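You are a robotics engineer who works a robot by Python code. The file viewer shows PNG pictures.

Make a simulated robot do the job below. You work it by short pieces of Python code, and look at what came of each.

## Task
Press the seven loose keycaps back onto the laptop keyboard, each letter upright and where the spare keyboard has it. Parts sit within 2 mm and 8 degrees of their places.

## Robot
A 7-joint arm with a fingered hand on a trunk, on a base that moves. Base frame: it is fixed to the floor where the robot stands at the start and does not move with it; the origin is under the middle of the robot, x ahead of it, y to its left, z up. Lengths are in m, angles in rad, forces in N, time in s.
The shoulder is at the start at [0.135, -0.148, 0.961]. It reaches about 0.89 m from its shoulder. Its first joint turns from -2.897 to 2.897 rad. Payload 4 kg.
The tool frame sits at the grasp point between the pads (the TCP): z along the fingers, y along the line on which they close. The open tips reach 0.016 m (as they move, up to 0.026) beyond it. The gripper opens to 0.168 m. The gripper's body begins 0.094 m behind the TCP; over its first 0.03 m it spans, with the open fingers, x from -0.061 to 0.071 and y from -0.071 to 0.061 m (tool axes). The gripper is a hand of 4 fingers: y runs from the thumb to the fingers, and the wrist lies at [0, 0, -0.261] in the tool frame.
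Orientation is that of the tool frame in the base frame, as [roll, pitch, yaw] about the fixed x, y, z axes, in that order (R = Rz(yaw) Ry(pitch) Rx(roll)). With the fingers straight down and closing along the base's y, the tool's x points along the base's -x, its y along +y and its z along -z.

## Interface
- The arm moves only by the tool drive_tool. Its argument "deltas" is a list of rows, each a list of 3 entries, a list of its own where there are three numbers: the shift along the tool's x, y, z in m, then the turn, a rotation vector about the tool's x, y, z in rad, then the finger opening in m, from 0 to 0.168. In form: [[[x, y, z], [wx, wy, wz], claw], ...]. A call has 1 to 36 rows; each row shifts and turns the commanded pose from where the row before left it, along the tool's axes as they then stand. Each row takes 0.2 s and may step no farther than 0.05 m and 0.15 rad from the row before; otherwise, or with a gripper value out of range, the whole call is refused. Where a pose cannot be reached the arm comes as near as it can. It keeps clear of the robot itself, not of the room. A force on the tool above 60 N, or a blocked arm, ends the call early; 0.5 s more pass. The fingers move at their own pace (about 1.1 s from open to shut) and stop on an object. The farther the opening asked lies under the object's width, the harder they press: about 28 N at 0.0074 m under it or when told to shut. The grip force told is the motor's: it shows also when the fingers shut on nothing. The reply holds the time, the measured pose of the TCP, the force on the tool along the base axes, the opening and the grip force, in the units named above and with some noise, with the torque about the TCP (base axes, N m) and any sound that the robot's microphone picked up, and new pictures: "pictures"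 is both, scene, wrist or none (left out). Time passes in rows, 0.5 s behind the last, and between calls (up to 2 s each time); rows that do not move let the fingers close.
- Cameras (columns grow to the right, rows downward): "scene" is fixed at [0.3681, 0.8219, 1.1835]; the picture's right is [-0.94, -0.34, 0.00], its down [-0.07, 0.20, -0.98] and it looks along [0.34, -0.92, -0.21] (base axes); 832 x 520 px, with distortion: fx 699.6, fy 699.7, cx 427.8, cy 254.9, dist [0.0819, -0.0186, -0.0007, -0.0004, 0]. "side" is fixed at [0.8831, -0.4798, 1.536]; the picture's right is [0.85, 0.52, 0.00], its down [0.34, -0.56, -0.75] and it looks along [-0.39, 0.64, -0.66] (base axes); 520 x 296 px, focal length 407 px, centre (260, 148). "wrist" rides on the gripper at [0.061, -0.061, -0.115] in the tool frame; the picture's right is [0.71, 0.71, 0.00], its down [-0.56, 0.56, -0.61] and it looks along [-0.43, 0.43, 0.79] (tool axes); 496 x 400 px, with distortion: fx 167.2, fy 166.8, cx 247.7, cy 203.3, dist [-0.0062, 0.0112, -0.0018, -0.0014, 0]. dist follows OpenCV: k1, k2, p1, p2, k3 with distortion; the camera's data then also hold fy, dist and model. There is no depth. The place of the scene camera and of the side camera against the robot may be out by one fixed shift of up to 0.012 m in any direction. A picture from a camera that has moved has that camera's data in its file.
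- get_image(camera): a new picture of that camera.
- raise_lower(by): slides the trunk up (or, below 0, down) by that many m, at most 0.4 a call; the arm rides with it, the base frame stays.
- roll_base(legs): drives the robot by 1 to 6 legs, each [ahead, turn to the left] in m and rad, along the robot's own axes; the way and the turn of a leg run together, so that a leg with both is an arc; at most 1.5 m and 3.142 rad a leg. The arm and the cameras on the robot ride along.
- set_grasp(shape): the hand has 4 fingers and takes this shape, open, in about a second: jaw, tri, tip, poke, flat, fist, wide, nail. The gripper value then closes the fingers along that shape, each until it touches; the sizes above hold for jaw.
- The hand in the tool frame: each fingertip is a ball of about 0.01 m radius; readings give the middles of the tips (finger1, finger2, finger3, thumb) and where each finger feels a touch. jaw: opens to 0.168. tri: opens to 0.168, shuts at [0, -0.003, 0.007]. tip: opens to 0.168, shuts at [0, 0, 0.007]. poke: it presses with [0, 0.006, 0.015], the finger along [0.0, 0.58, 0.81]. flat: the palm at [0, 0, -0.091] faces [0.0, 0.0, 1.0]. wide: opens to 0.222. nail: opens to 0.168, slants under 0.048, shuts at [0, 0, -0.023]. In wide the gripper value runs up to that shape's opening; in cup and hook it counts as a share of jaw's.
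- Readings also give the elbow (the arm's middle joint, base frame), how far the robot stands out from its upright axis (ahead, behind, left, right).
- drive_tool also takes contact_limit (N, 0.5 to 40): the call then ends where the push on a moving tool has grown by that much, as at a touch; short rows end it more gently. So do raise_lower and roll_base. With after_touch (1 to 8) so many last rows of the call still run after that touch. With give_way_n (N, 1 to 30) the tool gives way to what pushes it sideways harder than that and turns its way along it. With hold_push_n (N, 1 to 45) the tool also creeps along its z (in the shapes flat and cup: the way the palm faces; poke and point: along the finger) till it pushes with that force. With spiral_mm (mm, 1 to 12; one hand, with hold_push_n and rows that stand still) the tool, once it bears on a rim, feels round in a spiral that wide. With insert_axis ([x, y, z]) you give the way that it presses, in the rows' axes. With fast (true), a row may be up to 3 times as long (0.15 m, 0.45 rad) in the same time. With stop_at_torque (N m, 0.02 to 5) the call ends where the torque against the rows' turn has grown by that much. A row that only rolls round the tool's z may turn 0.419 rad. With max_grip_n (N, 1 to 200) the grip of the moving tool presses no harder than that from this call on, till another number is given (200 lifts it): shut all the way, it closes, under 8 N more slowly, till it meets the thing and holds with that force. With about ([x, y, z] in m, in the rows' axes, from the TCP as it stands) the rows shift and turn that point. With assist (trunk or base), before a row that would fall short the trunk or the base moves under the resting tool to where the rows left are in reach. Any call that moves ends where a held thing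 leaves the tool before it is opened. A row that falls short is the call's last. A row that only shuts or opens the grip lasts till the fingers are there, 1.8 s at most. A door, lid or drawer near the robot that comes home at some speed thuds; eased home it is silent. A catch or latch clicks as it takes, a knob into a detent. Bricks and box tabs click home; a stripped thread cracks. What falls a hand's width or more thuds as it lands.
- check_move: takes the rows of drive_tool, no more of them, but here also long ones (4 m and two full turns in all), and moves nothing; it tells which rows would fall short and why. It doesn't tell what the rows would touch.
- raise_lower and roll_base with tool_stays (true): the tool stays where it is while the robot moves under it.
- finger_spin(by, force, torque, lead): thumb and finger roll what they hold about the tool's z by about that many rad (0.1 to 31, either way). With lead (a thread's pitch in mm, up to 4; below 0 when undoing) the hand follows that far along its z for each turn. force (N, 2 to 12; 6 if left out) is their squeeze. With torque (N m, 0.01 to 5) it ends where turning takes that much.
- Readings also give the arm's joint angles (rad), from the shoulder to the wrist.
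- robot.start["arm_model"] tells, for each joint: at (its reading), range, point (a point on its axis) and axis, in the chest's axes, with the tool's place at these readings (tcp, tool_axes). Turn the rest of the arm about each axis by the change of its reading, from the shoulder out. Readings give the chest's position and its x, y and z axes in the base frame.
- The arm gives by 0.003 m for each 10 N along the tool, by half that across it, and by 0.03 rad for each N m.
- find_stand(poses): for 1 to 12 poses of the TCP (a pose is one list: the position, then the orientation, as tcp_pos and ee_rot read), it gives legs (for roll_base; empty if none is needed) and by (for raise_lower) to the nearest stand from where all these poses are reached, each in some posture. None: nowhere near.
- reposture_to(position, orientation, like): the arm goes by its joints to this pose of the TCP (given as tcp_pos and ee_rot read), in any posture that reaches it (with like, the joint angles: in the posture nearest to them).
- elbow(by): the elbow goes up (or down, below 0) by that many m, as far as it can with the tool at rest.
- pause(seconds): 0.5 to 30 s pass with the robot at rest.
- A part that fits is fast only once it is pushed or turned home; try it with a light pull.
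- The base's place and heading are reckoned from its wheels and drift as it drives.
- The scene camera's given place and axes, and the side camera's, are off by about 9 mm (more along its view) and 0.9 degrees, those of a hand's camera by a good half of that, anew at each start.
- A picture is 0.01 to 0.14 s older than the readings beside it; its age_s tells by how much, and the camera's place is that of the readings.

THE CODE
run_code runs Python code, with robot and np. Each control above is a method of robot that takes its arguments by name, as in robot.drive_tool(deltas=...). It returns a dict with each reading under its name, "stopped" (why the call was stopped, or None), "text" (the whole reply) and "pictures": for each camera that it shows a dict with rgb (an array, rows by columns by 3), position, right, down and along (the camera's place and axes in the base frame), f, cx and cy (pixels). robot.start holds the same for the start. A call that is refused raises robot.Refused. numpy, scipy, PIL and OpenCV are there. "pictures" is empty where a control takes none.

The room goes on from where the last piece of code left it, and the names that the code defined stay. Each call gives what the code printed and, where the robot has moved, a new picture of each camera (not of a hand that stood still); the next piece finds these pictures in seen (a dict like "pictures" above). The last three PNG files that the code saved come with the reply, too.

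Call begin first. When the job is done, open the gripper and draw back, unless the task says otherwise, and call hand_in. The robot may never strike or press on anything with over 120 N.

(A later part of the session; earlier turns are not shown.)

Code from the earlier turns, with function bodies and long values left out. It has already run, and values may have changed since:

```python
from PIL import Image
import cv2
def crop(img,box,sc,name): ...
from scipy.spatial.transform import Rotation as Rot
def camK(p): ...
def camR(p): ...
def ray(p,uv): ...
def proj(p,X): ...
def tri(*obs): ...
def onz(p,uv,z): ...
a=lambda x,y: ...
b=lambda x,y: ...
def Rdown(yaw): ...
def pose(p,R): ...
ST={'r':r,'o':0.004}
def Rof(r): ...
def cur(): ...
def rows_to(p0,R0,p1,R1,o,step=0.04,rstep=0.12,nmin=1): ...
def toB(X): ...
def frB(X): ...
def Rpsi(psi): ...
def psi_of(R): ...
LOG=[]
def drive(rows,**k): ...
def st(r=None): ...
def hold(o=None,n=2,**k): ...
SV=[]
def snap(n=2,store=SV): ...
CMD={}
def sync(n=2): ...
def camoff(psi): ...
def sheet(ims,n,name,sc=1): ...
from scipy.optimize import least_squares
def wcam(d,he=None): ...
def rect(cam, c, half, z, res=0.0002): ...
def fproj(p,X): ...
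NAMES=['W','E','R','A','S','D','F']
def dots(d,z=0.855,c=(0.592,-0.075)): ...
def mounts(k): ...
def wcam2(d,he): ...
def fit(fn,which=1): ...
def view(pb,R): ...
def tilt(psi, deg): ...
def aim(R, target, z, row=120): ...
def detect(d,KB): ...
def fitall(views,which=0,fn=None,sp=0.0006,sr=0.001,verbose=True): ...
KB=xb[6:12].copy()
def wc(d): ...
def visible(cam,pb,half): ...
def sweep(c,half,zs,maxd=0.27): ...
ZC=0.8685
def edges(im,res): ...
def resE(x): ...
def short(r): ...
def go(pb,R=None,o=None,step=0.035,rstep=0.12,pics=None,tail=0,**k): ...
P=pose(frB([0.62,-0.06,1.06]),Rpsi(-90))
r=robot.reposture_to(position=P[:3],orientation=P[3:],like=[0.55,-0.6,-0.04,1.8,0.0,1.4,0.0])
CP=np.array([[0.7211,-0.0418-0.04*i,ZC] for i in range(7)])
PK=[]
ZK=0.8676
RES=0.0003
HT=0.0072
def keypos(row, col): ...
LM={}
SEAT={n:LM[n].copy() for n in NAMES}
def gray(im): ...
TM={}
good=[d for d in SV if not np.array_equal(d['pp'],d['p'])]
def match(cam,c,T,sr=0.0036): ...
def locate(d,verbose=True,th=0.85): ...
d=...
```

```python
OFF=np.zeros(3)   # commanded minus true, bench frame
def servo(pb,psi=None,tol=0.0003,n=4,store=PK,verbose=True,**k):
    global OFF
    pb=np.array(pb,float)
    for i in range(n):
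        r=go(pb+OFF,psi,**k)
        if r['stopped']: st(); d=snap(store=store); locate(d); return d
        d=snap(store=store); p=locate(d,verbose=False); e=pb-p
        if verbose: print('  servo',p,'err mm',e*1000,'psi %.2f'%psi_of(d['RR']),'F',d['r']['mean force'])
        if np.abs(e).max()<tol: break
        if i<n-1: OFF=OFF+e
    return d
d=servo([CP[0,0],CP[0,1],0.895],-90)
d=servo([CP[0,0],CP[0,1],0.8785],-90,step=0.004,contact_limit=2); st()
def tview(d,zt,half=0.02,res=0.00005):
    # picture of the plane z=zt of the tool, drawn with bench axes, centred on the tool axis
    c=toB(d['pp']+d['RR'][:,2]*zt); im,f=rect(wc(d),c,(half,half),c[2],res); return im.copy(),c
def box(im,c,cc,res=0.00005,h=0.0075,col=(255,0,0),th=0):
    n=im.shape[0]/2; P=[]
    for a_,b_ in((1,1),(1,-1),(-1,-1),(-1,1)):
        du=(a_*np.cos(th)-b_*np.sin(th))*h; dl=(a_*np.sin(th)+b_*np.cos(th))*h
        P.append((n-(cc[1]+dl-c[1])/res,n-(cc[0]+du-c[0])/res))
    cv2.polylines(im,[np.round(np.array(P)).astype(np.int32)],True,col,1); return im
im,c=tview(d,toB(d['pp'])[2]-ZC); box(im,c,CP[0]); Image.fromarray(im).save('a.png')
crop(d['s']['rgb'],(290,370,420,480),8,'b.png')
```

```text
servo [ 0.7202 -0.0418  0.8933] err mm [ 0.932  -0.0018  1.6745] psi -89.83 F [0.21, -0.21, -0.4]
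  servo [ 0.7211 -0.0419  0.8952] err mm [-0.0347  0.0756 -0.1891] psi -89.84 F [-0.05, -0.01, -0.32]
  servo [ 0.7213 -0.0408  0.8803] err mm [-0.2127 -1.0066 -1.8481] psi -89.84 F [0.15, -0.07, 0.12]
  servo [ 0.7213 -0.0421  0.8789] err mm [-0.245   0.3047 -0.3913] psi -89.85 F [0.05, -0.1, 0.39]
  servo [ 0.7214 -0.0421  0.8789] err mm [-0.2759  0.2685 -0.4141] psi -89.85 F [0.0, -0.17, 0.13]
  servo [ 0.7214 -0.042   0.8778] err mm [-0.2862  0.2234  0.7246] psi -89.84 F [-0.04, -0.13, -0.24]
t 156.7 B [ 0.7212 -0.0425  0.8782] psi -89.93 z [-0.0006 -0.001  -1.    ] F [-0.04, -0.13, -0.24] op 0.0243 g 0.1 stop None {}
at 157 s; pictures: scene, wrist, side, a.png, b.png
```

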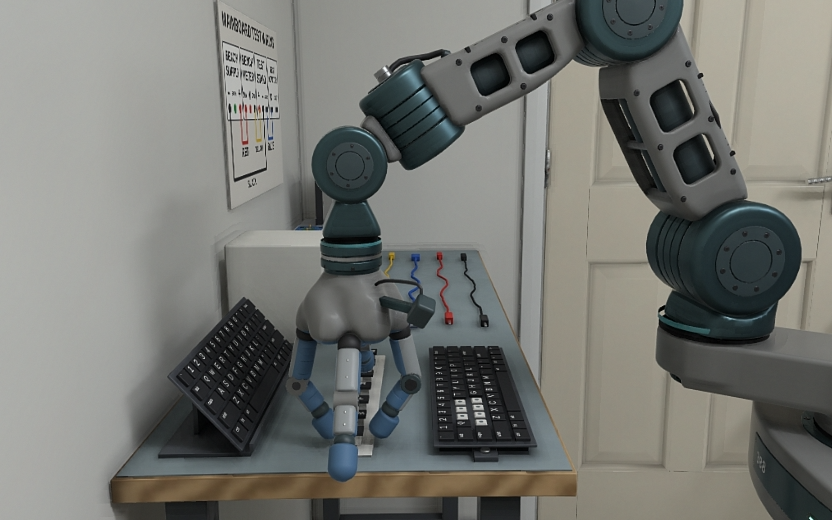

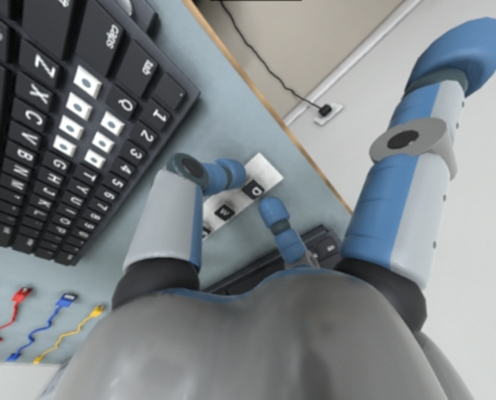

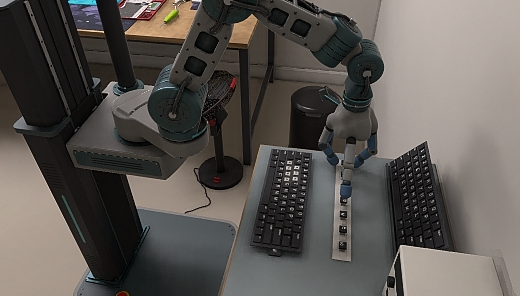

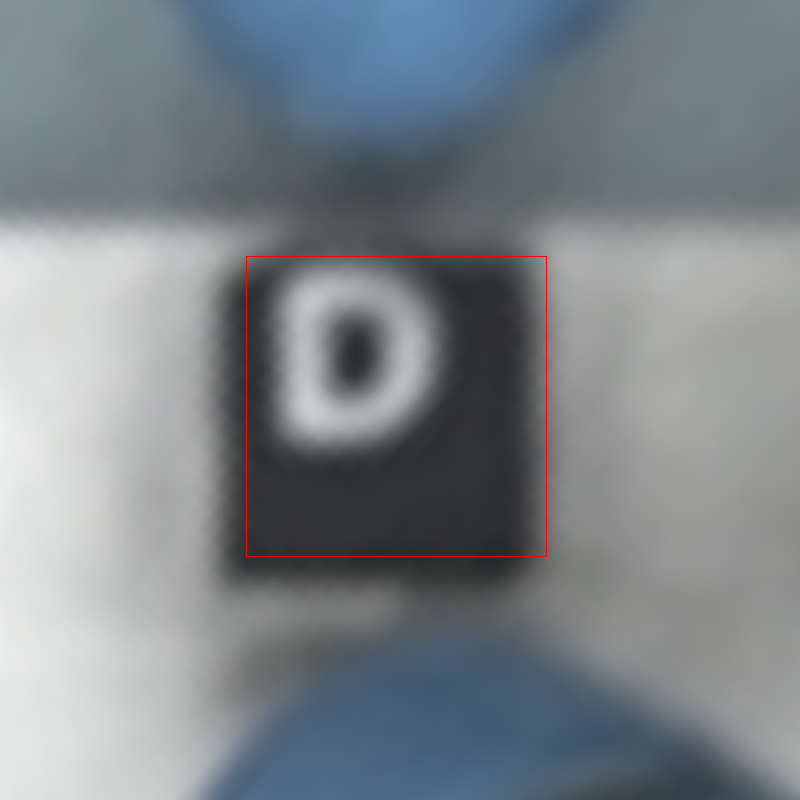

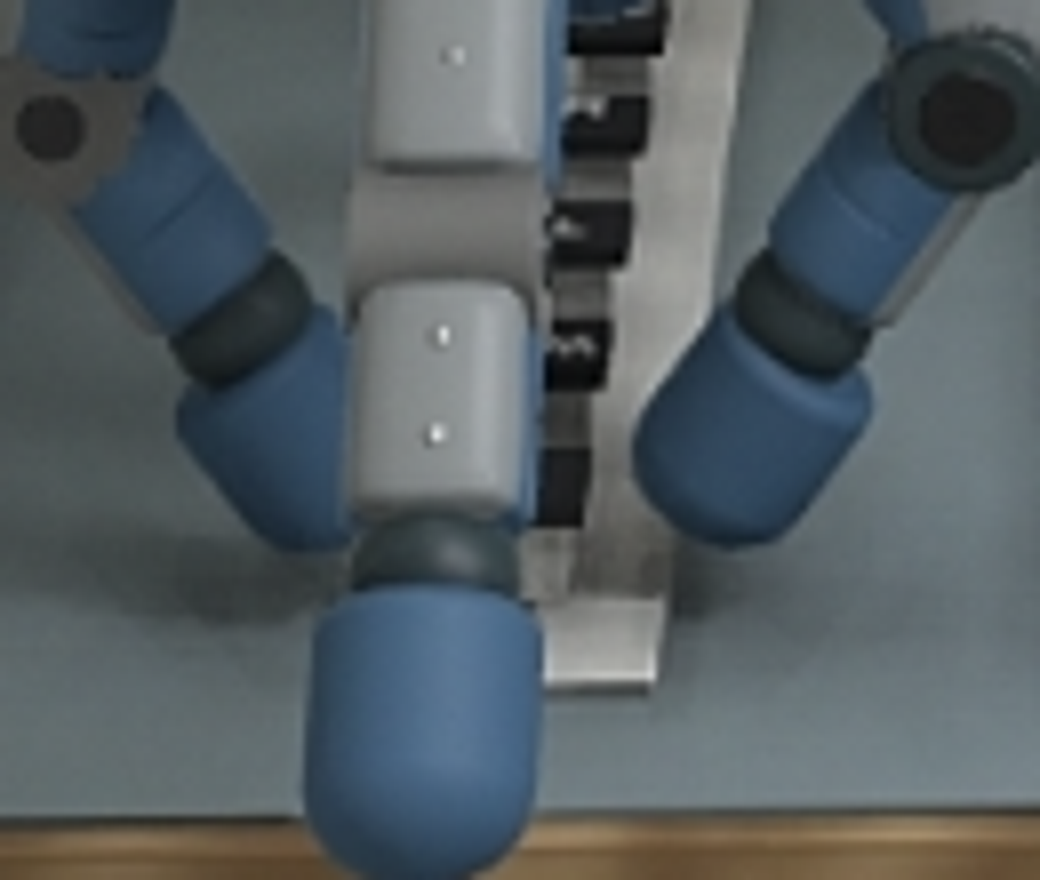

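```python
r=hold(0.0,1,max_grip_n=2); print(r['text'])
d=snap(store=PK); locate(d); print(d['r']['text'])
im,c=tview(d,toB(d['pp'])[2]-ZC); box(im,c,CP[0]); Image.fromarray(im).save('a.png')
crop(d['s']['rgb'],(290,370,420,480),8,'b.png')
```

```text
time: 158.0
tcp_pos: [0.6869, 0.2224, 0.8776]
ee_rot: [-3.141, 0.001, 1.942]
force: [-0.3, 0.0, 0.4]
mean force: [0.3, -0.21, 0.31]
ft_torque: [0.0, -0.02, -0.01]
opening: 0.0105
grasp_force: 1.9
shape: tip
fingertips: [[0.1202, 0.0006, -0.0092], [0.0, 0.0164, 0.0069], [-0.1201, 0.0002, -0.0089], [-0.0002, -0.015, 0.0069]]
touch: [-, [0.0001, 0.0078, 0.0095], -, [0.0004, -0.0072, 0.0102]]
joint angles: [0.496, -0.642, 0.356, 1.84, 0.002, 0.949, 0.117]
elbow: [0.4638, 0.1029, 1.2757]
joints allow a turn about the tool's z of: [3.142, -3.142]
trunk travel left (down, up): [-0.528, 0.062]
robot x, y, heading: [0.1329, 0.0468, 0.344]
stands out: [0.646, 0.257, 0.267, 0.267]
chest position: [0.1339, 0.0497, 1.0437]
chest axes: [[0.9412, 0.3379, -0.0001], [-0.3379, 0.9412, 0.0], [0.0, 0.0, 1.0]]
loc 25 123456789QTYUIGHJZXCVBNtabcaps corr mm [0.5387 0.163  0.3197] rms px 0.09 -> [ 0.7213 -0.041   0.878 ] psi -89.83
time: 158.6
tcp_pos: [0.6869, 0.2223, 0.8777]
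ee_rot: [-3.141, 0.001, 1.942]
force: [0.1, 0.2, -0.7]
mean force: [-0.3, -0.03, 0.21]
ft_torque: [0.06, -0.05, 0.0]
opening: 0.0105
grasp_force: 1.3
shape: tip
fingertips: [[0.1159, -0.0002, -0.0069], [0.0, 0.0164, 0.0069], [-0.1167, -0.0007, -0.0059], [-0.0002, -0.015, 0.0069]]
touch: [-, [-0.0003, 0.0076, 0.0092], -, [0.0001, -0.0067, 0.0097]]
joint angles: [0.497, -0.642, 0.356, 1.84, 0.002, 0.949, 0.117]
elbow: [0.4638, 0.1029, 1.2757]
joints allow a turn about the tool's z of: [3.142, -3.142]
trunk travel left (down, up): [-0.528, 0.062]
robot x, y, heading: [0.1329, 0.0468, 0.344]
stands out: [0.646, 0.257, 0.267, 0.267]
chest position: [0.1339, 0.0497, 1.0438]
chest axes: [[0.9412, 0.3379, 0.0], [-0.3379, 0.9412, 0.0], [0.0, 0.0, 1.0]]
at 159 s; pictures: scene, wrist, side, a.png, b.png
```

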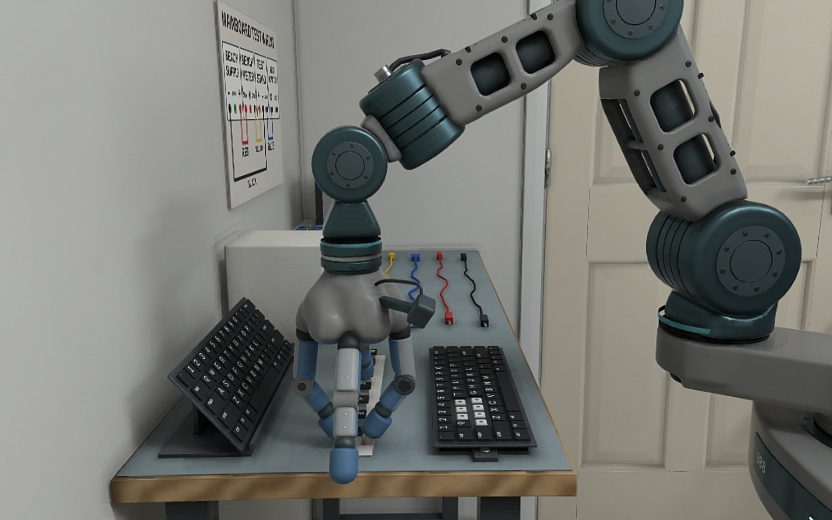

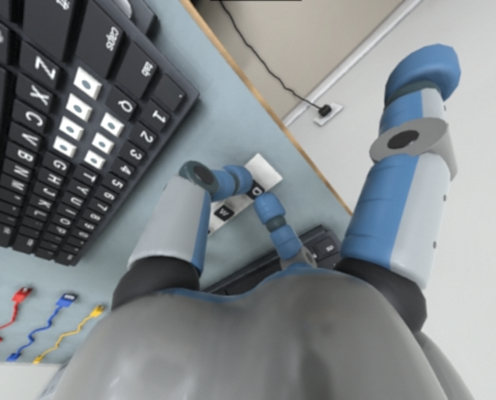

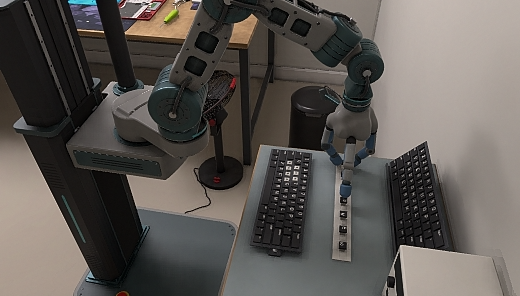

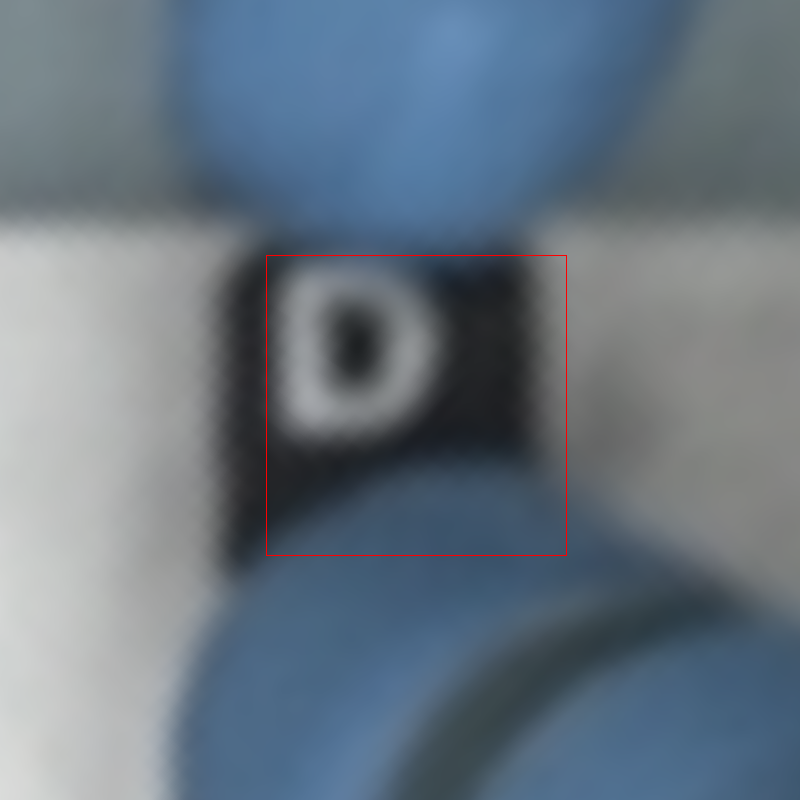

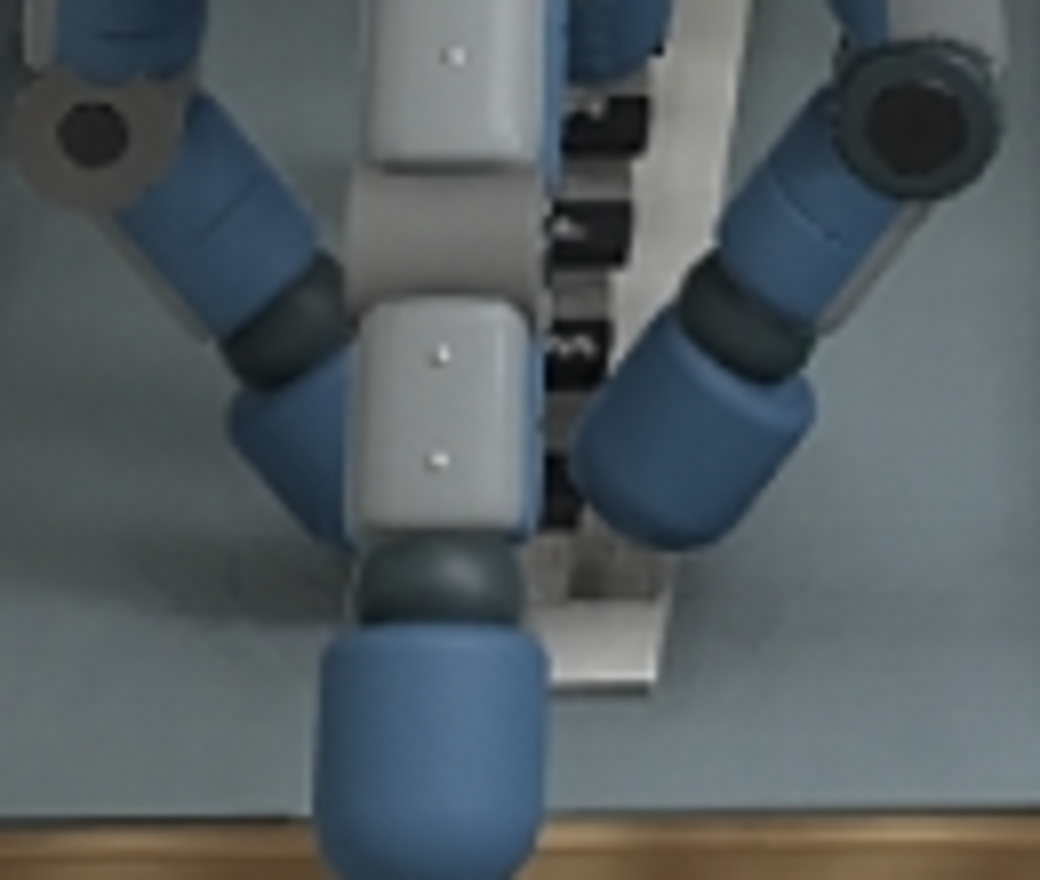

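```python
for d in PK[-5:]:
    print(toB(d['p']),d['r']['ee_rot'],d['w']['age_s']); locate(d)
a_=gray(PK[-1]['w']['rgb']);b_=gray(PK[-2]['w']['rgb'])
print(cv2.phaseCorrelate(a_[20:200,0:160],b_[20:200,0:160]))
print(cv2.phaseCorrelate(a_[80:160,240:340],b_[80:160,240:340]))
for d in PK[-2:]:
    cam=wc(d); print([ (n,np.round((m[0]-LM[n])[:2]*1000,1).tolist()) for n in TM for m in [match(cam,LM[n],TM[n])] if m and m[1]>0.85])
```

```text
[ 0.7215 -0.0417  0.8799] [-3.141, 0.001, 1.942] 0.097
loc 24 12345678QTYUIGHJZXCVBNtabcaps corr mm [-0.2203  0.956   0.4481] rms px 0.10 -> [ 0.7213 -0.0408  0.8803] psi -89.84
[ 0.7215 -0.0416  0.8797] [-3.141, 0.001, 1.942] 0.1
loc 24 12345678QTYUIGHJZXCVBNtabcaps corr mm [-0.1309 -0.4846 -0.8087] rms px 0.09 -> [ 0.7213 -0.0421  0.8789] psi -89.85
[ 0.7215 -0.0416  0.8797] [-3.141, 0.001, 1.942] 0.103
loc 24 12345678QTYUIGHJZXCVBNtabcaps corr mm [-0.1    -0.4484 -0.7859] rms px 0.09 -> [ 0.7214 -0.0421  0.8789] psi -89.85
[ 0.7212 -0.0425  0.8782] [-3.141, 0.001, 1.942] 0.105
loc 26 123456789QTYUIGHJZXCVBNMtabcaps corr mm [ 0.1426  0.472  -0.4246] rms px 0.09 -> [ 0.7214 -0.042   0.8778] psi -89.84
[ 0.7208 -0.0411  0.8777] [-3.141, 0.001, 1.942] 0.111
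loc 25 123456789QTYUIGHJZXCVBNtabcaps corr mm [0.5387 0.163  0.3197] rms px 0.09 -> [ 0.7213 -0.041   0.878 ] psi -89.83
((0.03666708526934315, -1.0778792963712789), 0.9504847585823801)
((0.29985919163512875, -0.2367579741601773), 0.9709918920993805)
[('1', [-0.0, 0.0]), ('2', [-0.0, -0.0]), ('3', [-0.0, 0.0]), ('4', [-0.1, -0.1]), ('5', [0.0, -0.1]), ('6', [0.1, -0.2]), ('7', [-0.2, -0.2]), ('8', [-0.0, -0.1]), ('9', [-0.3, -0.2]), ('0', [-0.2, -0.2]), ('Q', [-0.0, 0.1]), ('T', [-0.1, -0.1]), ('Y', [-0.2, -0.1]), ('U', [-0.0, -0.1]), ('I', [0.0, -0.1]), ('O', [-0.1, -0.0]), ('P', [-0.1, 0.2]), ('G', [0.0, -0.0]), ('H', [0.0, -0.0]), ('J', [-0.0, -0.0]), ('K', [-0.0, 0.0]), ('L', [-0.0, 0.3]), ('Z', [0.1, 0.1]), ('X', [0.0, 0.0]), ('C', [0.0, -0.0]), ('V', [-0.0, 0.0]), ('B', [0.1, 0.1]), ('N', [-0.0, 0.1]), ('M', [0.0, 0.0]), ('tab', [0.0, 0.1]), ('caps', [0.0, 0.0])]
[('1', [-0.0, 0.0]), ('2', [-0.0, 0.0]), ('3', [0.0, 0.1]), ('4', [-0.1, -0.1]), ('5', [0.0, -0.1]), ('6', [0.0, -0.1]), ('7', [-0.1, -0.2]), ('8', [-0.1, -0.1]), ('9', [-0.2, -0.1]), ('0', [-0.1, -0.3]), ('Q', [-0.0, 0.1]), ('T', [-0.1, -0.1]), ('Y', [-0.1, -0.1]), ('U', [-0.0, -0.1]), ('I', [-0.0, -0.1]), ('O', [-0.1, 0.1]), ('P', [-0.1, 0.2]), ('G', [0.0, -0.0]), ('H', [0.0, -0.0]), ('J', [0.0, 0.0]), ('K', [0.0, 0.1]), ('L', [0.1, 0.5]), ('Z', [0.1, 0.1]), ('X', [0.0, 0.0]), ('C', [0.0, 0.0]), ('V', [0.0, 0.0]), ('B', [0.0, 0.1]), ('N', [0.0, 0.1]), ('M', [0.1, 0.0]), ('tab', [-0.0, 0.1]), ('caps', [0.0, 0.0])]
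at 159 s; pictures: none, as the robot has not moved
```

```python
ZT=toB(PK[-1]['pp'])[2]-ZC; print(ZT)
c0=toB(CMD['p'])
r=go(c0+[0,0,0.006],step=0.002); st(); print(r.get('touch'))
r=go(c0+[0,0,0.025],step=0.006); d=snap(store=PK); locate(d); st(); print(d['r'].get('touch'),d['r']['fingertips'])
im,c=tview(d,ZT); box(im,c,c); Image.fromarray(im).save('a.png')
crop(d['s']['rgb'],(290,350,420,460),8,'b.png')
```

```text
0.009519733828996402
t 159.7 B [ 0.7213 -0.0419  0.883 ] psi -89.93 z [-0.0006 -0.001  -1.    ] F [-0.1, 0.3, -0.3] op 0.0105 g 2.0 stop None {'touch': [None, [0.0008, 0.0083, 0.0095], None, [-0.0002, -0.0077, 0.0099]]}
[None, [0.0008, 0.0083, 0.0095], None, [-0.0002, -0.0077, 0.0099]]
loc 23 12345678QTYUGHJZXCVBNtabcaps corr mm [1.1302 1.6459 0.5334] rms px 0.09 -> [ 0.7213 -0.041   0.9019] psi -89.84
t 161.4 B [ 0.7201 -0.0426  0.9014] psi -89.93 z [-0.0006 -0.001  -1.    ] F [-0.02, -0.2, -0.06] op 0.0106 g 2.2 stop None {'touch': [None, [0.0001, 0.0073, 0.0105], None, [-0.0002, -0.0073, 0.0108]]}
[None, [0.0001, 0.0073, 0.0105], None, [-0.0002, -0.0073, 0.0108]] [[0.1159, -0.0002, -0.0069], [-0.0003, 0.0147, 0.0064], [-0.1167, -0.0007, -0.0059], [-0.0002, -0.015, 0.0069]]
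at 161 s; pictures: scene, wrist, side, a.png, b.png
```

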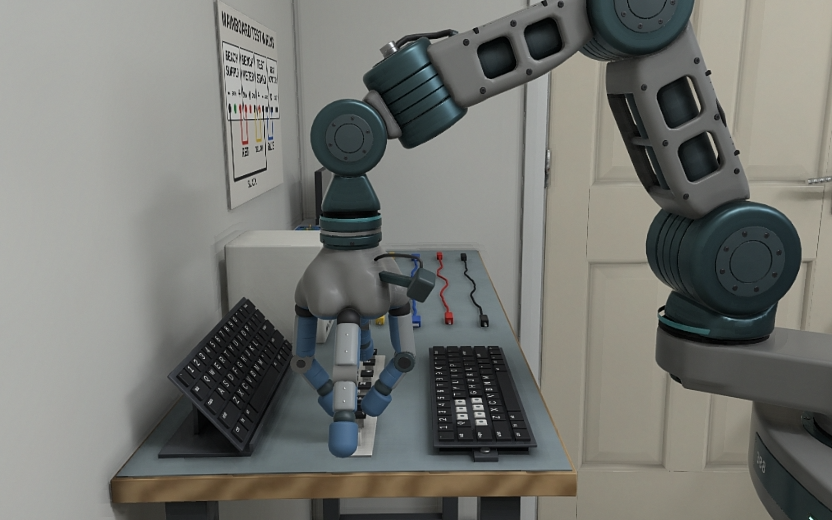

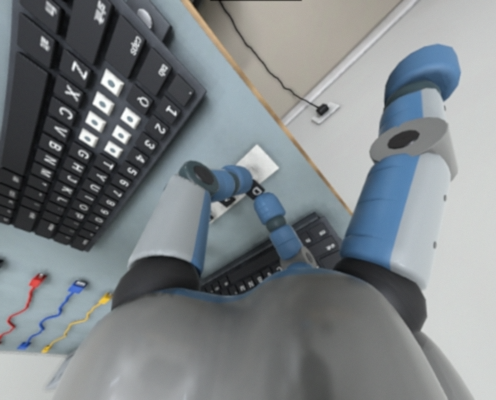

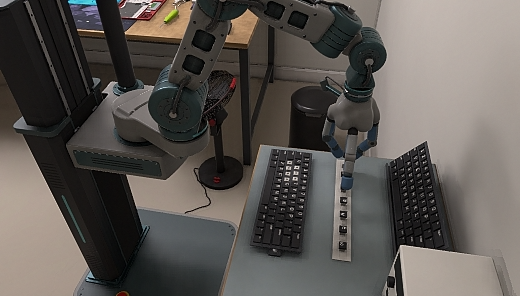

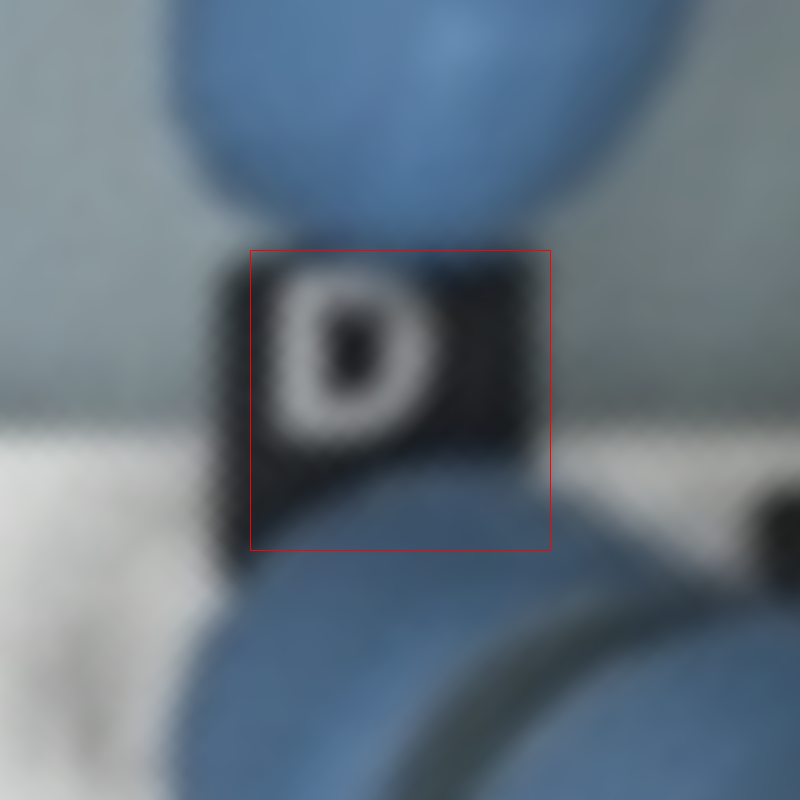

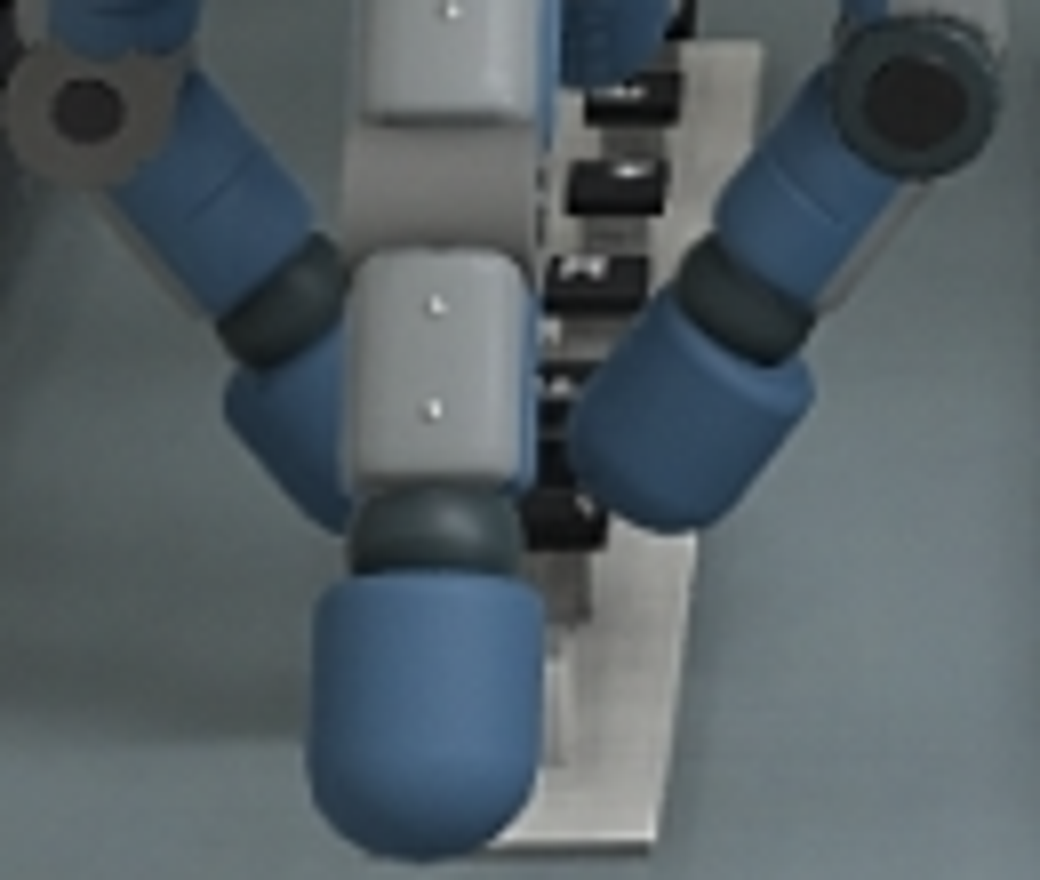

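```python
off=np.array([0.0002,0.0007,0])
tg=SEAT['D']-off
print(SEAT['D'])
go([tg[0],tg[1],0.903]+OFF,step=0.02)
d=servo([tg[0],tg[1],0.889],-90,tol=0.0005,n=2,step=0.005); print(d['r'].get('touch'),d['r']['opening'])
d=servo([tg[0],tg[1],0.8845],-90,tol=0.0004,n=3,step=0.002); print(d['r'].get('touch'),d['r']['opening'])
im,c=tview(d,0.010); box(im,c,SEAT['D']); Image.fromarray(im).save('a.png')
crop(d['s']['rgb'],(410,350,540,460),8,'b.png')
```

```text
[ 0.591  -0.1001  0.8676]
STOPPED stopped in row 3: the held thing left the tool; the commanded pose is now the measured one []
t 164.6 B [ 0.5894 -0.1027  0.893 ] psi -89.93 z [-0.0006 -0.001  -1.    ] F [0.1, 0.6, -0.3] op 0.0023 g 0.1 stop stopped in row 3: the held thing left the tool; the commanded pose is now the measured one {}
loc 16 1236789QTYUZXtabcapsshift corr mm [ 0.9996  0.2337 -0.8961] rms px 0.10 -> [ 0.5905 -0.1024  0.892 ] psi -89.87
None 0.0
  servo [ 0.5902 -0.1013  0.8878] err mm [ 0.6523  0.5249 -3.2804] psi -89.87 F [-2.86, -3.43, 16.14]
  servo [ 0.5903 -0.1013  0.8875] err mm [ 0.5254  0.5736 -2.9508] psi -89.80 F [-6.13, -5.64, 25.31]
  servo [ 0.59   -0.1012  0.8872] err mm [ 0.8111  0.4123 -2.6887] psi -89.87 F [-6.9, -8.41, 30.27]
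[None, None, None, [0.0031, -0.0039, 0.0151]] 0.0
at 170 s; pictures: scene, wrist, side, a.png, b.png
```

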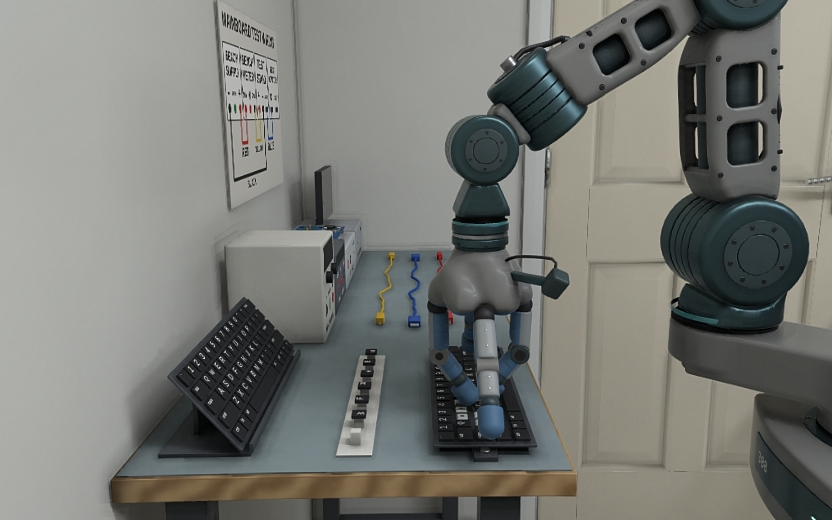

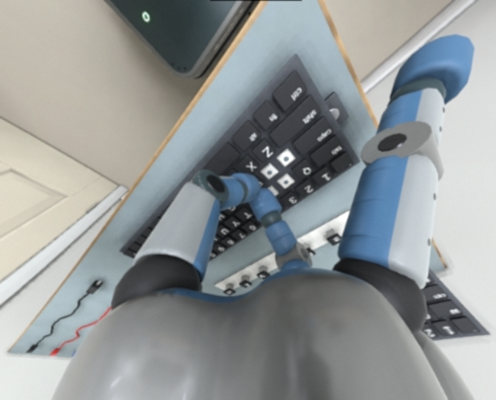

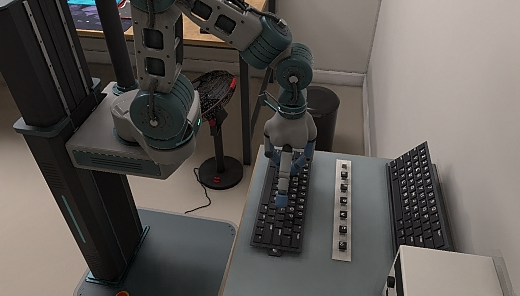

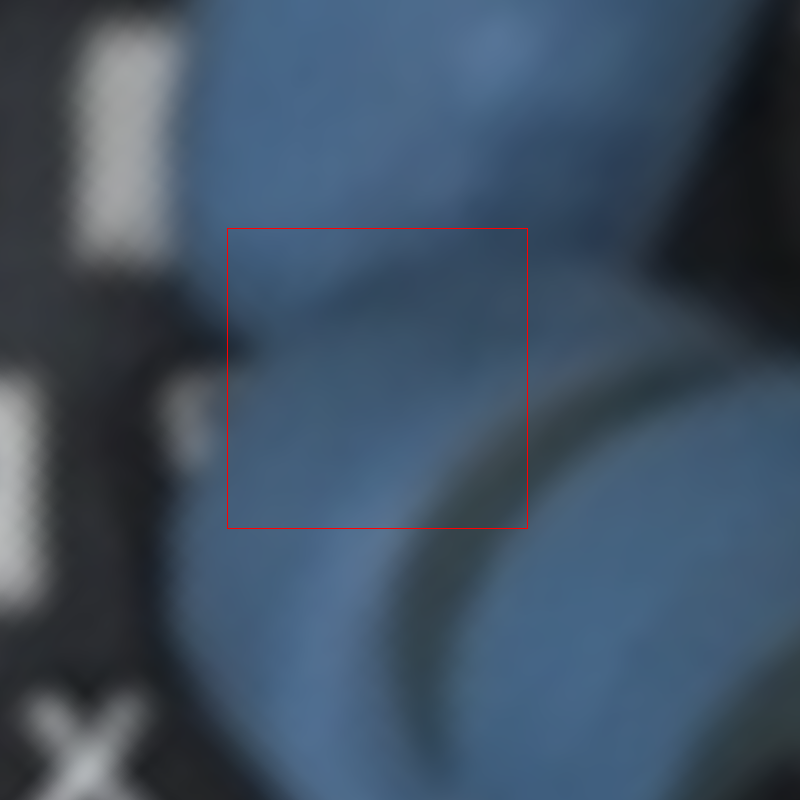

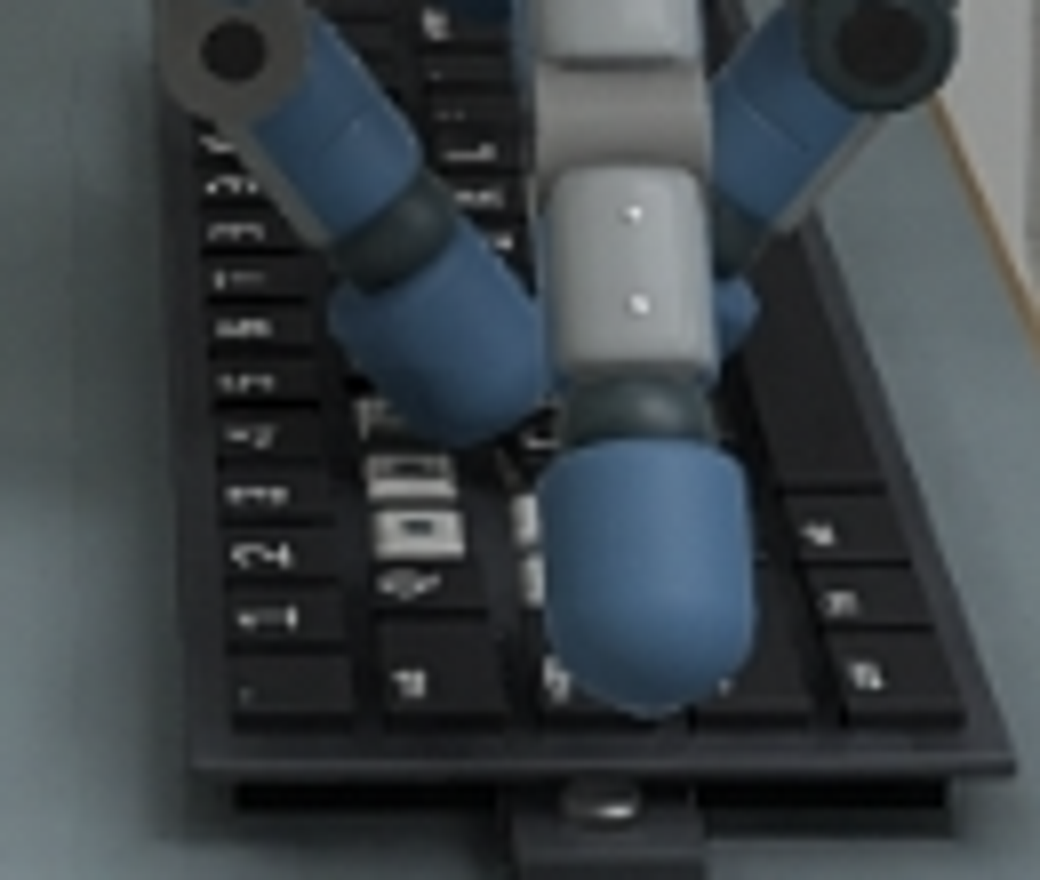

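```python
c0=toB(CMD['p']); print(c0,OFF)
r=go([c0[0],c0[1],0.905],step=0.006); st()
for l in LOG[-14:]: print(l['time'],toB(l['tcp_pos']),l['force'],l['opening'],l.get('touch'),l['stopped'],[ (k,v) for k,v in l.items() if k not in LOG[0] and k not in('touch','mean force',"joints allow a turn about the tool's z of")])
OFF=np.array([0.001,0,0.001])
r=go([0.605,-0.125,0.915],o=0.06); d=snap(store=PK); locate(d)
im,f=rect(wc(d),SEAT['D'],(0.035,0.045),ZK,0.0001); Image.fromarray(im).save('a.png')
crop(d['s']['rgb'],(430,380,530,460),10,'b.png')
```

```text
[ 0.5922 -0.1001  0.8773] [ 0.0014  0.0007 -0.0072]
t 171.0 B [ 0.5933 -0.0994  0.9038] psi -89.76 z [-0.0006 -0.001  -1.    ] F [-1.3, 0.0, -0.1] op 0.0 g 2.0 stop None {}
158.6 [ 0.7208 -0.0411  0.8777] [0.1, 0.2, -0.7] 0.0105 [None, [-0.0003, 0.0076, 0.0092], None, [0.0001, -0.0067, 0.0097]] None []
159.7 [ 0.7213 -0.0419  0.883 ] [-0.1, 0.3, -0.3] 0.0105 [None, [0.0008, 0.0083, 0.0095], None, [-0.0002, -0.0077, 0.0099]] None []
160.9 [ 0.7201 -0.0426  0.9013] [-0.6, 0.0, -0.8] 0.0106 [None, [-0.0001, 0.0085, 0.0096], None, [0.0001, -0.0069, 0.01]] None []
161.4 [ 0.7201 -0.0426  0.9014] [-0.2, 0.4, -0.6] 0.0106 [None, [0.0001, 0.0073, 0.0105], None, [-0.0002, -0.0073, 0.0108]] None []
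163.5 [ 0.5904 -0.1023  0.9011] [0.2, -0.2, 0.4] 0.0107 [None, [0.0002, 0.0083, 0.0105], None, [-0.0004, -0.008, 0.0107]] None []
164.6 [ 0.5894 -0.1027  0.893 ] [0.1, 0.6, -0.3] 0.0023 None stopped in row 3: the held thing left the tool; the commanded pose is now the measured one [('stopped in row 3', 'the held thing left the tool; the commanded pose is now the measured one')]
165.5 [ 0.5895 -0.1026  0.8929] [-1.3, -0.6, -0.4] 0.0 None None []
167.0 [ 0.5903 -0.1023  0.8874] [-3.6, -4.4, 16.7] 0.0 [None, None, None, [0.0029, -0.0031, 0.0151]] None []
167.5 [ 0.5903 -0.1022  0.8872] [-3.4, -3.8, 15.8] 0.0 [None, None, None, [0.0034, -0.0041, 0.0146]] None []
168.1 [ 0.5903 -0.1023  0.8869] [-5.8, -5.7, 25.4] 0.0 [None, None, None, [0.0025, -0.0042, 0.0142]] None []
168.6 [ 0.5905 -0.1023  0.8869] [-6.1, -5.3, 25.3] 0.0 [None, None, None, [0.0024, -0.0045, 0.0155]] None []
169.1 [ 0.5903 -0.1018  0.8873] [-6.7, -8.4, 30.4] 0.0 [None, None, None, [0.003, -0.0051, 0.0152]] None []
169.6 [ 0.5903 -0.1018  0.8873] [-7.3, -7.9, 28.7] 0.0 [None, None, None, [0.0031, -0.0039, 0.0151]] None []
171.0 [ 0.5933 -0.0994  0.9038] [-1.3, 0.0, -0.1] 0.0 None None []
loc 29 1234567890QTYUIOPGHJKLZXCMtabcapsshift corr mm [ 0.8835 -0.1927 -0.3875] rms px 0.09 -> [ 0.6061 -0.1254  0.913 ] psi -89.85
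at 172 s; pictures: scene, wrist, side, a.png, b.png
```

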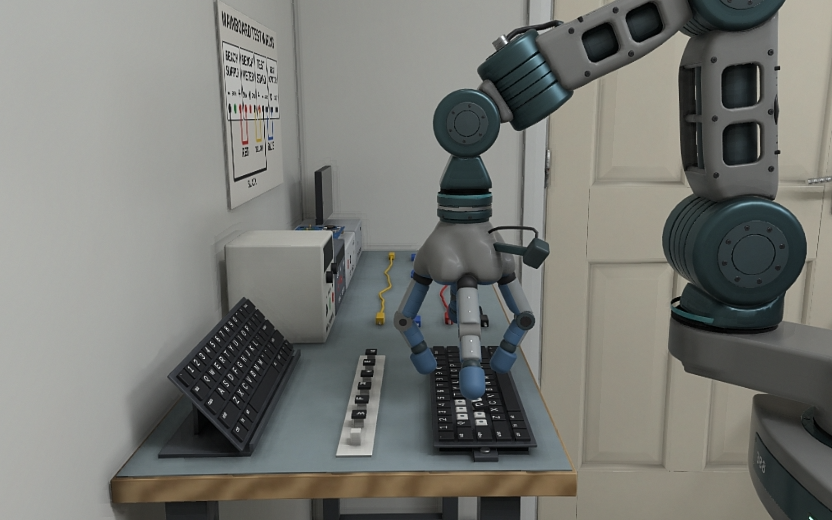

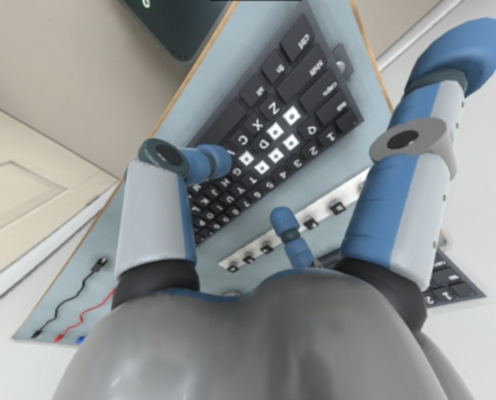

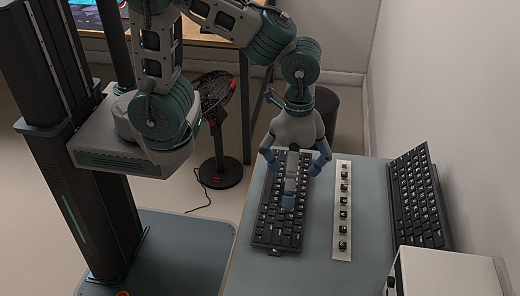

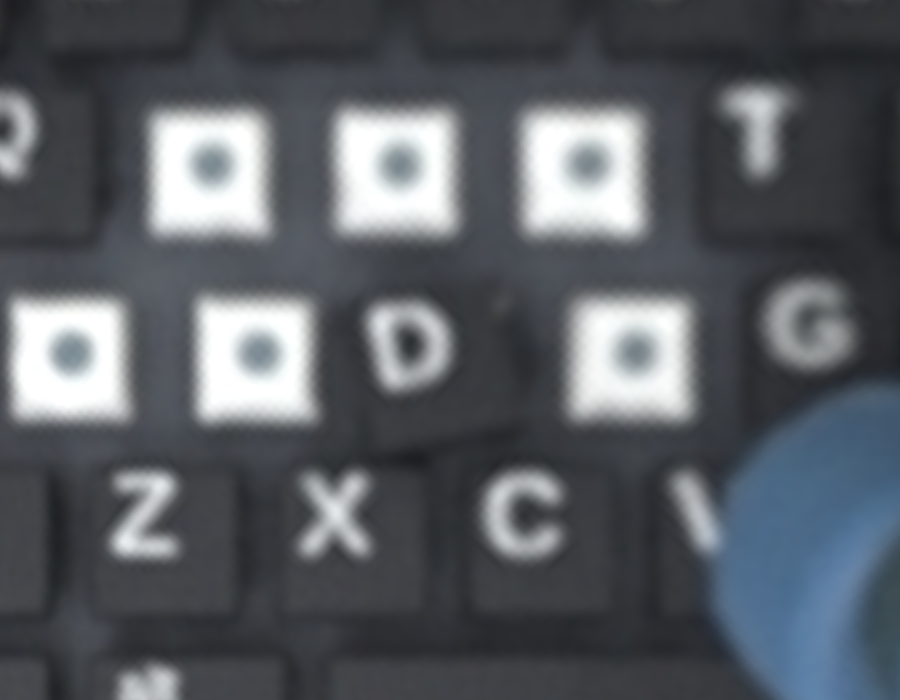

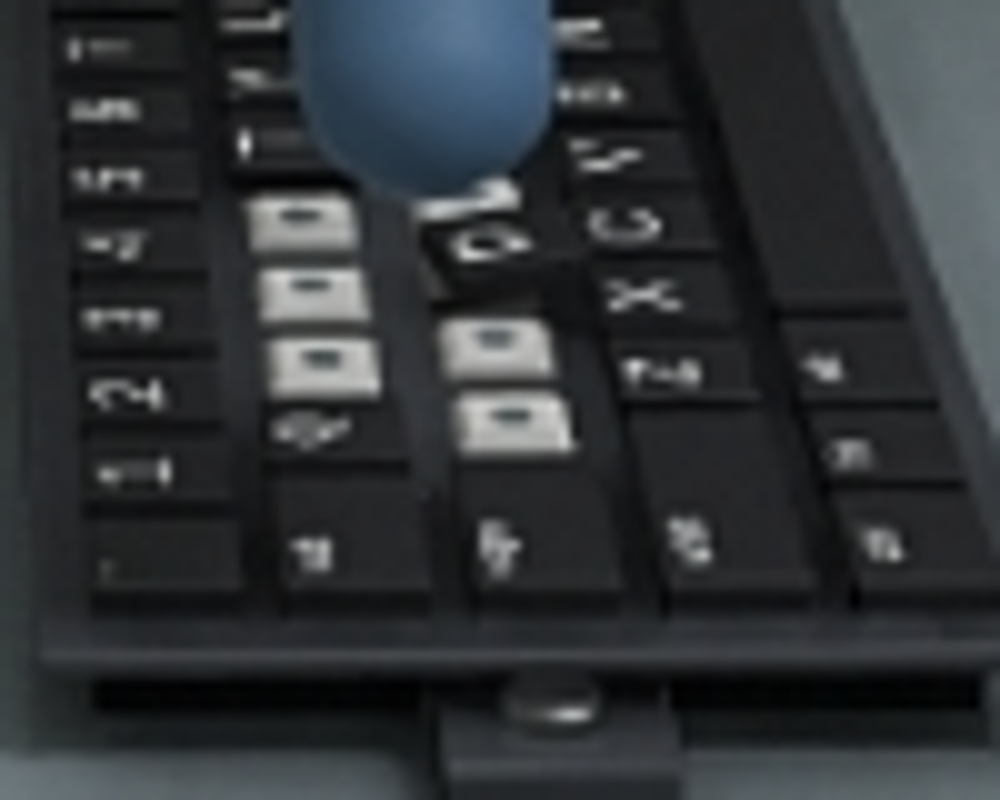

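```python
class Halt(Exception): pass
_go=go
def go(pb,R=None,o=None,ok=False,**k):
    r=_go(pb,R,o,**k)
    if r['stopped'] and not ok: raise Halt(r['stopped'])
    return r
def servo(pb,psi=None,tol=0.0005,n=3,store=PK,verbose=True,fmax=1.5,**k):
    global OFF
    pb=np.array(pb,float)
    for i in range(n):
        r=go(pb+OFF,psi,**k)
        d=snap(store=store); p=locate(d,verbose=False); e=pb-p; F=d['r']['mean force']
        if verbose: print('  servo',p,'err mm',e*1000,'psi %.2f'%psi_of(d['RR']),'F',F,d['r']['opening'],d['r'].get('touch'))
        if d['r']['stopped'] or np.linalg.norm(F)>fmax: raise Halt('force/stop %s %s'%(F,d['r']['stopped']))
        if np.abs(e).max()<tol: break
        if i<n-1: OFF=OFF+np.clip(e,-0.003,0.003)*0.8
    return d
def looks(c,psis=(-135,-45,45),z=0.90,rows=(95,)):
    out=[]
    for psi in psis:
        for row in rows:
            R=Rpsi(psi); pb=aim(R,c,z,row); go(pb+OFF,R); d=snap(store=PK); locate(d); out.append(d)
    return out
go([0.606,-0.125,0.93]); ST['r']=robot.set_grasp(shape='jaw'); ST['o']=0.168; hold(0.168)
V=looks(SEAT['D'],(-135,-45,45),0.90,(75,170))
ims=[]
for d in V:
    im,f=rect(wc(d),SEAT['D'],(0.025,0.025),0.870,0.0001); im=im.copy(); box(im,SEAT['D'],SEAT['D'],0.0001); ims.append(im)
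sheet(ims[0::2]+ims[1::2],3,'a.png')
```

```text
loc 26 34567890TYUIOPGHJKLZXCVBNM corr mm [-0.2291 -0.411   0.6426] rms px 0.10 -> [ 0.5926 -0.1836  0.9014] psi -134.95
loc 31 1234567890QTYUIOGHJKLZXCVBNMtabcapsshift corr mm [-0.8742 -0.6766  0.4395] rms px 0.07 -> [ 0.5914 -0.111   0.901 ] psi -134.94
loc 26 12345670QTYPGHJKLZXCVBNMcapsshift corr mm [ 1.3961  0.6015 -0.221 ] rms px 0.12 -> [ 0.6779 -0.0987  0.9003] psi -44.96
loc 23 1234567QTYUGHJZXCVBNtabcapsshift corr mm [0.2521 0.1334 0.7404] rms px 0.09 -> [ 0.6042 -0.0989  0.901 ] psi -44.96
loc 13 12345QZXCVtabcapsshift corr mm [-0.1728 -1.1011  0.0279] rms px 0.08 -> [ 0.5913 -0.0165  0.9017] psi 45.29
loc 28 123456789QTYUIGHJKZXCVBNMtabcapsshift corr mm [-0.7342 -0.2055 -0.2766] rms px 0.11 -> [ 0.5911 -0.0879  0.9015] psi 45.29
at 189 s; pictures: scene, wrist, side, a.png
```

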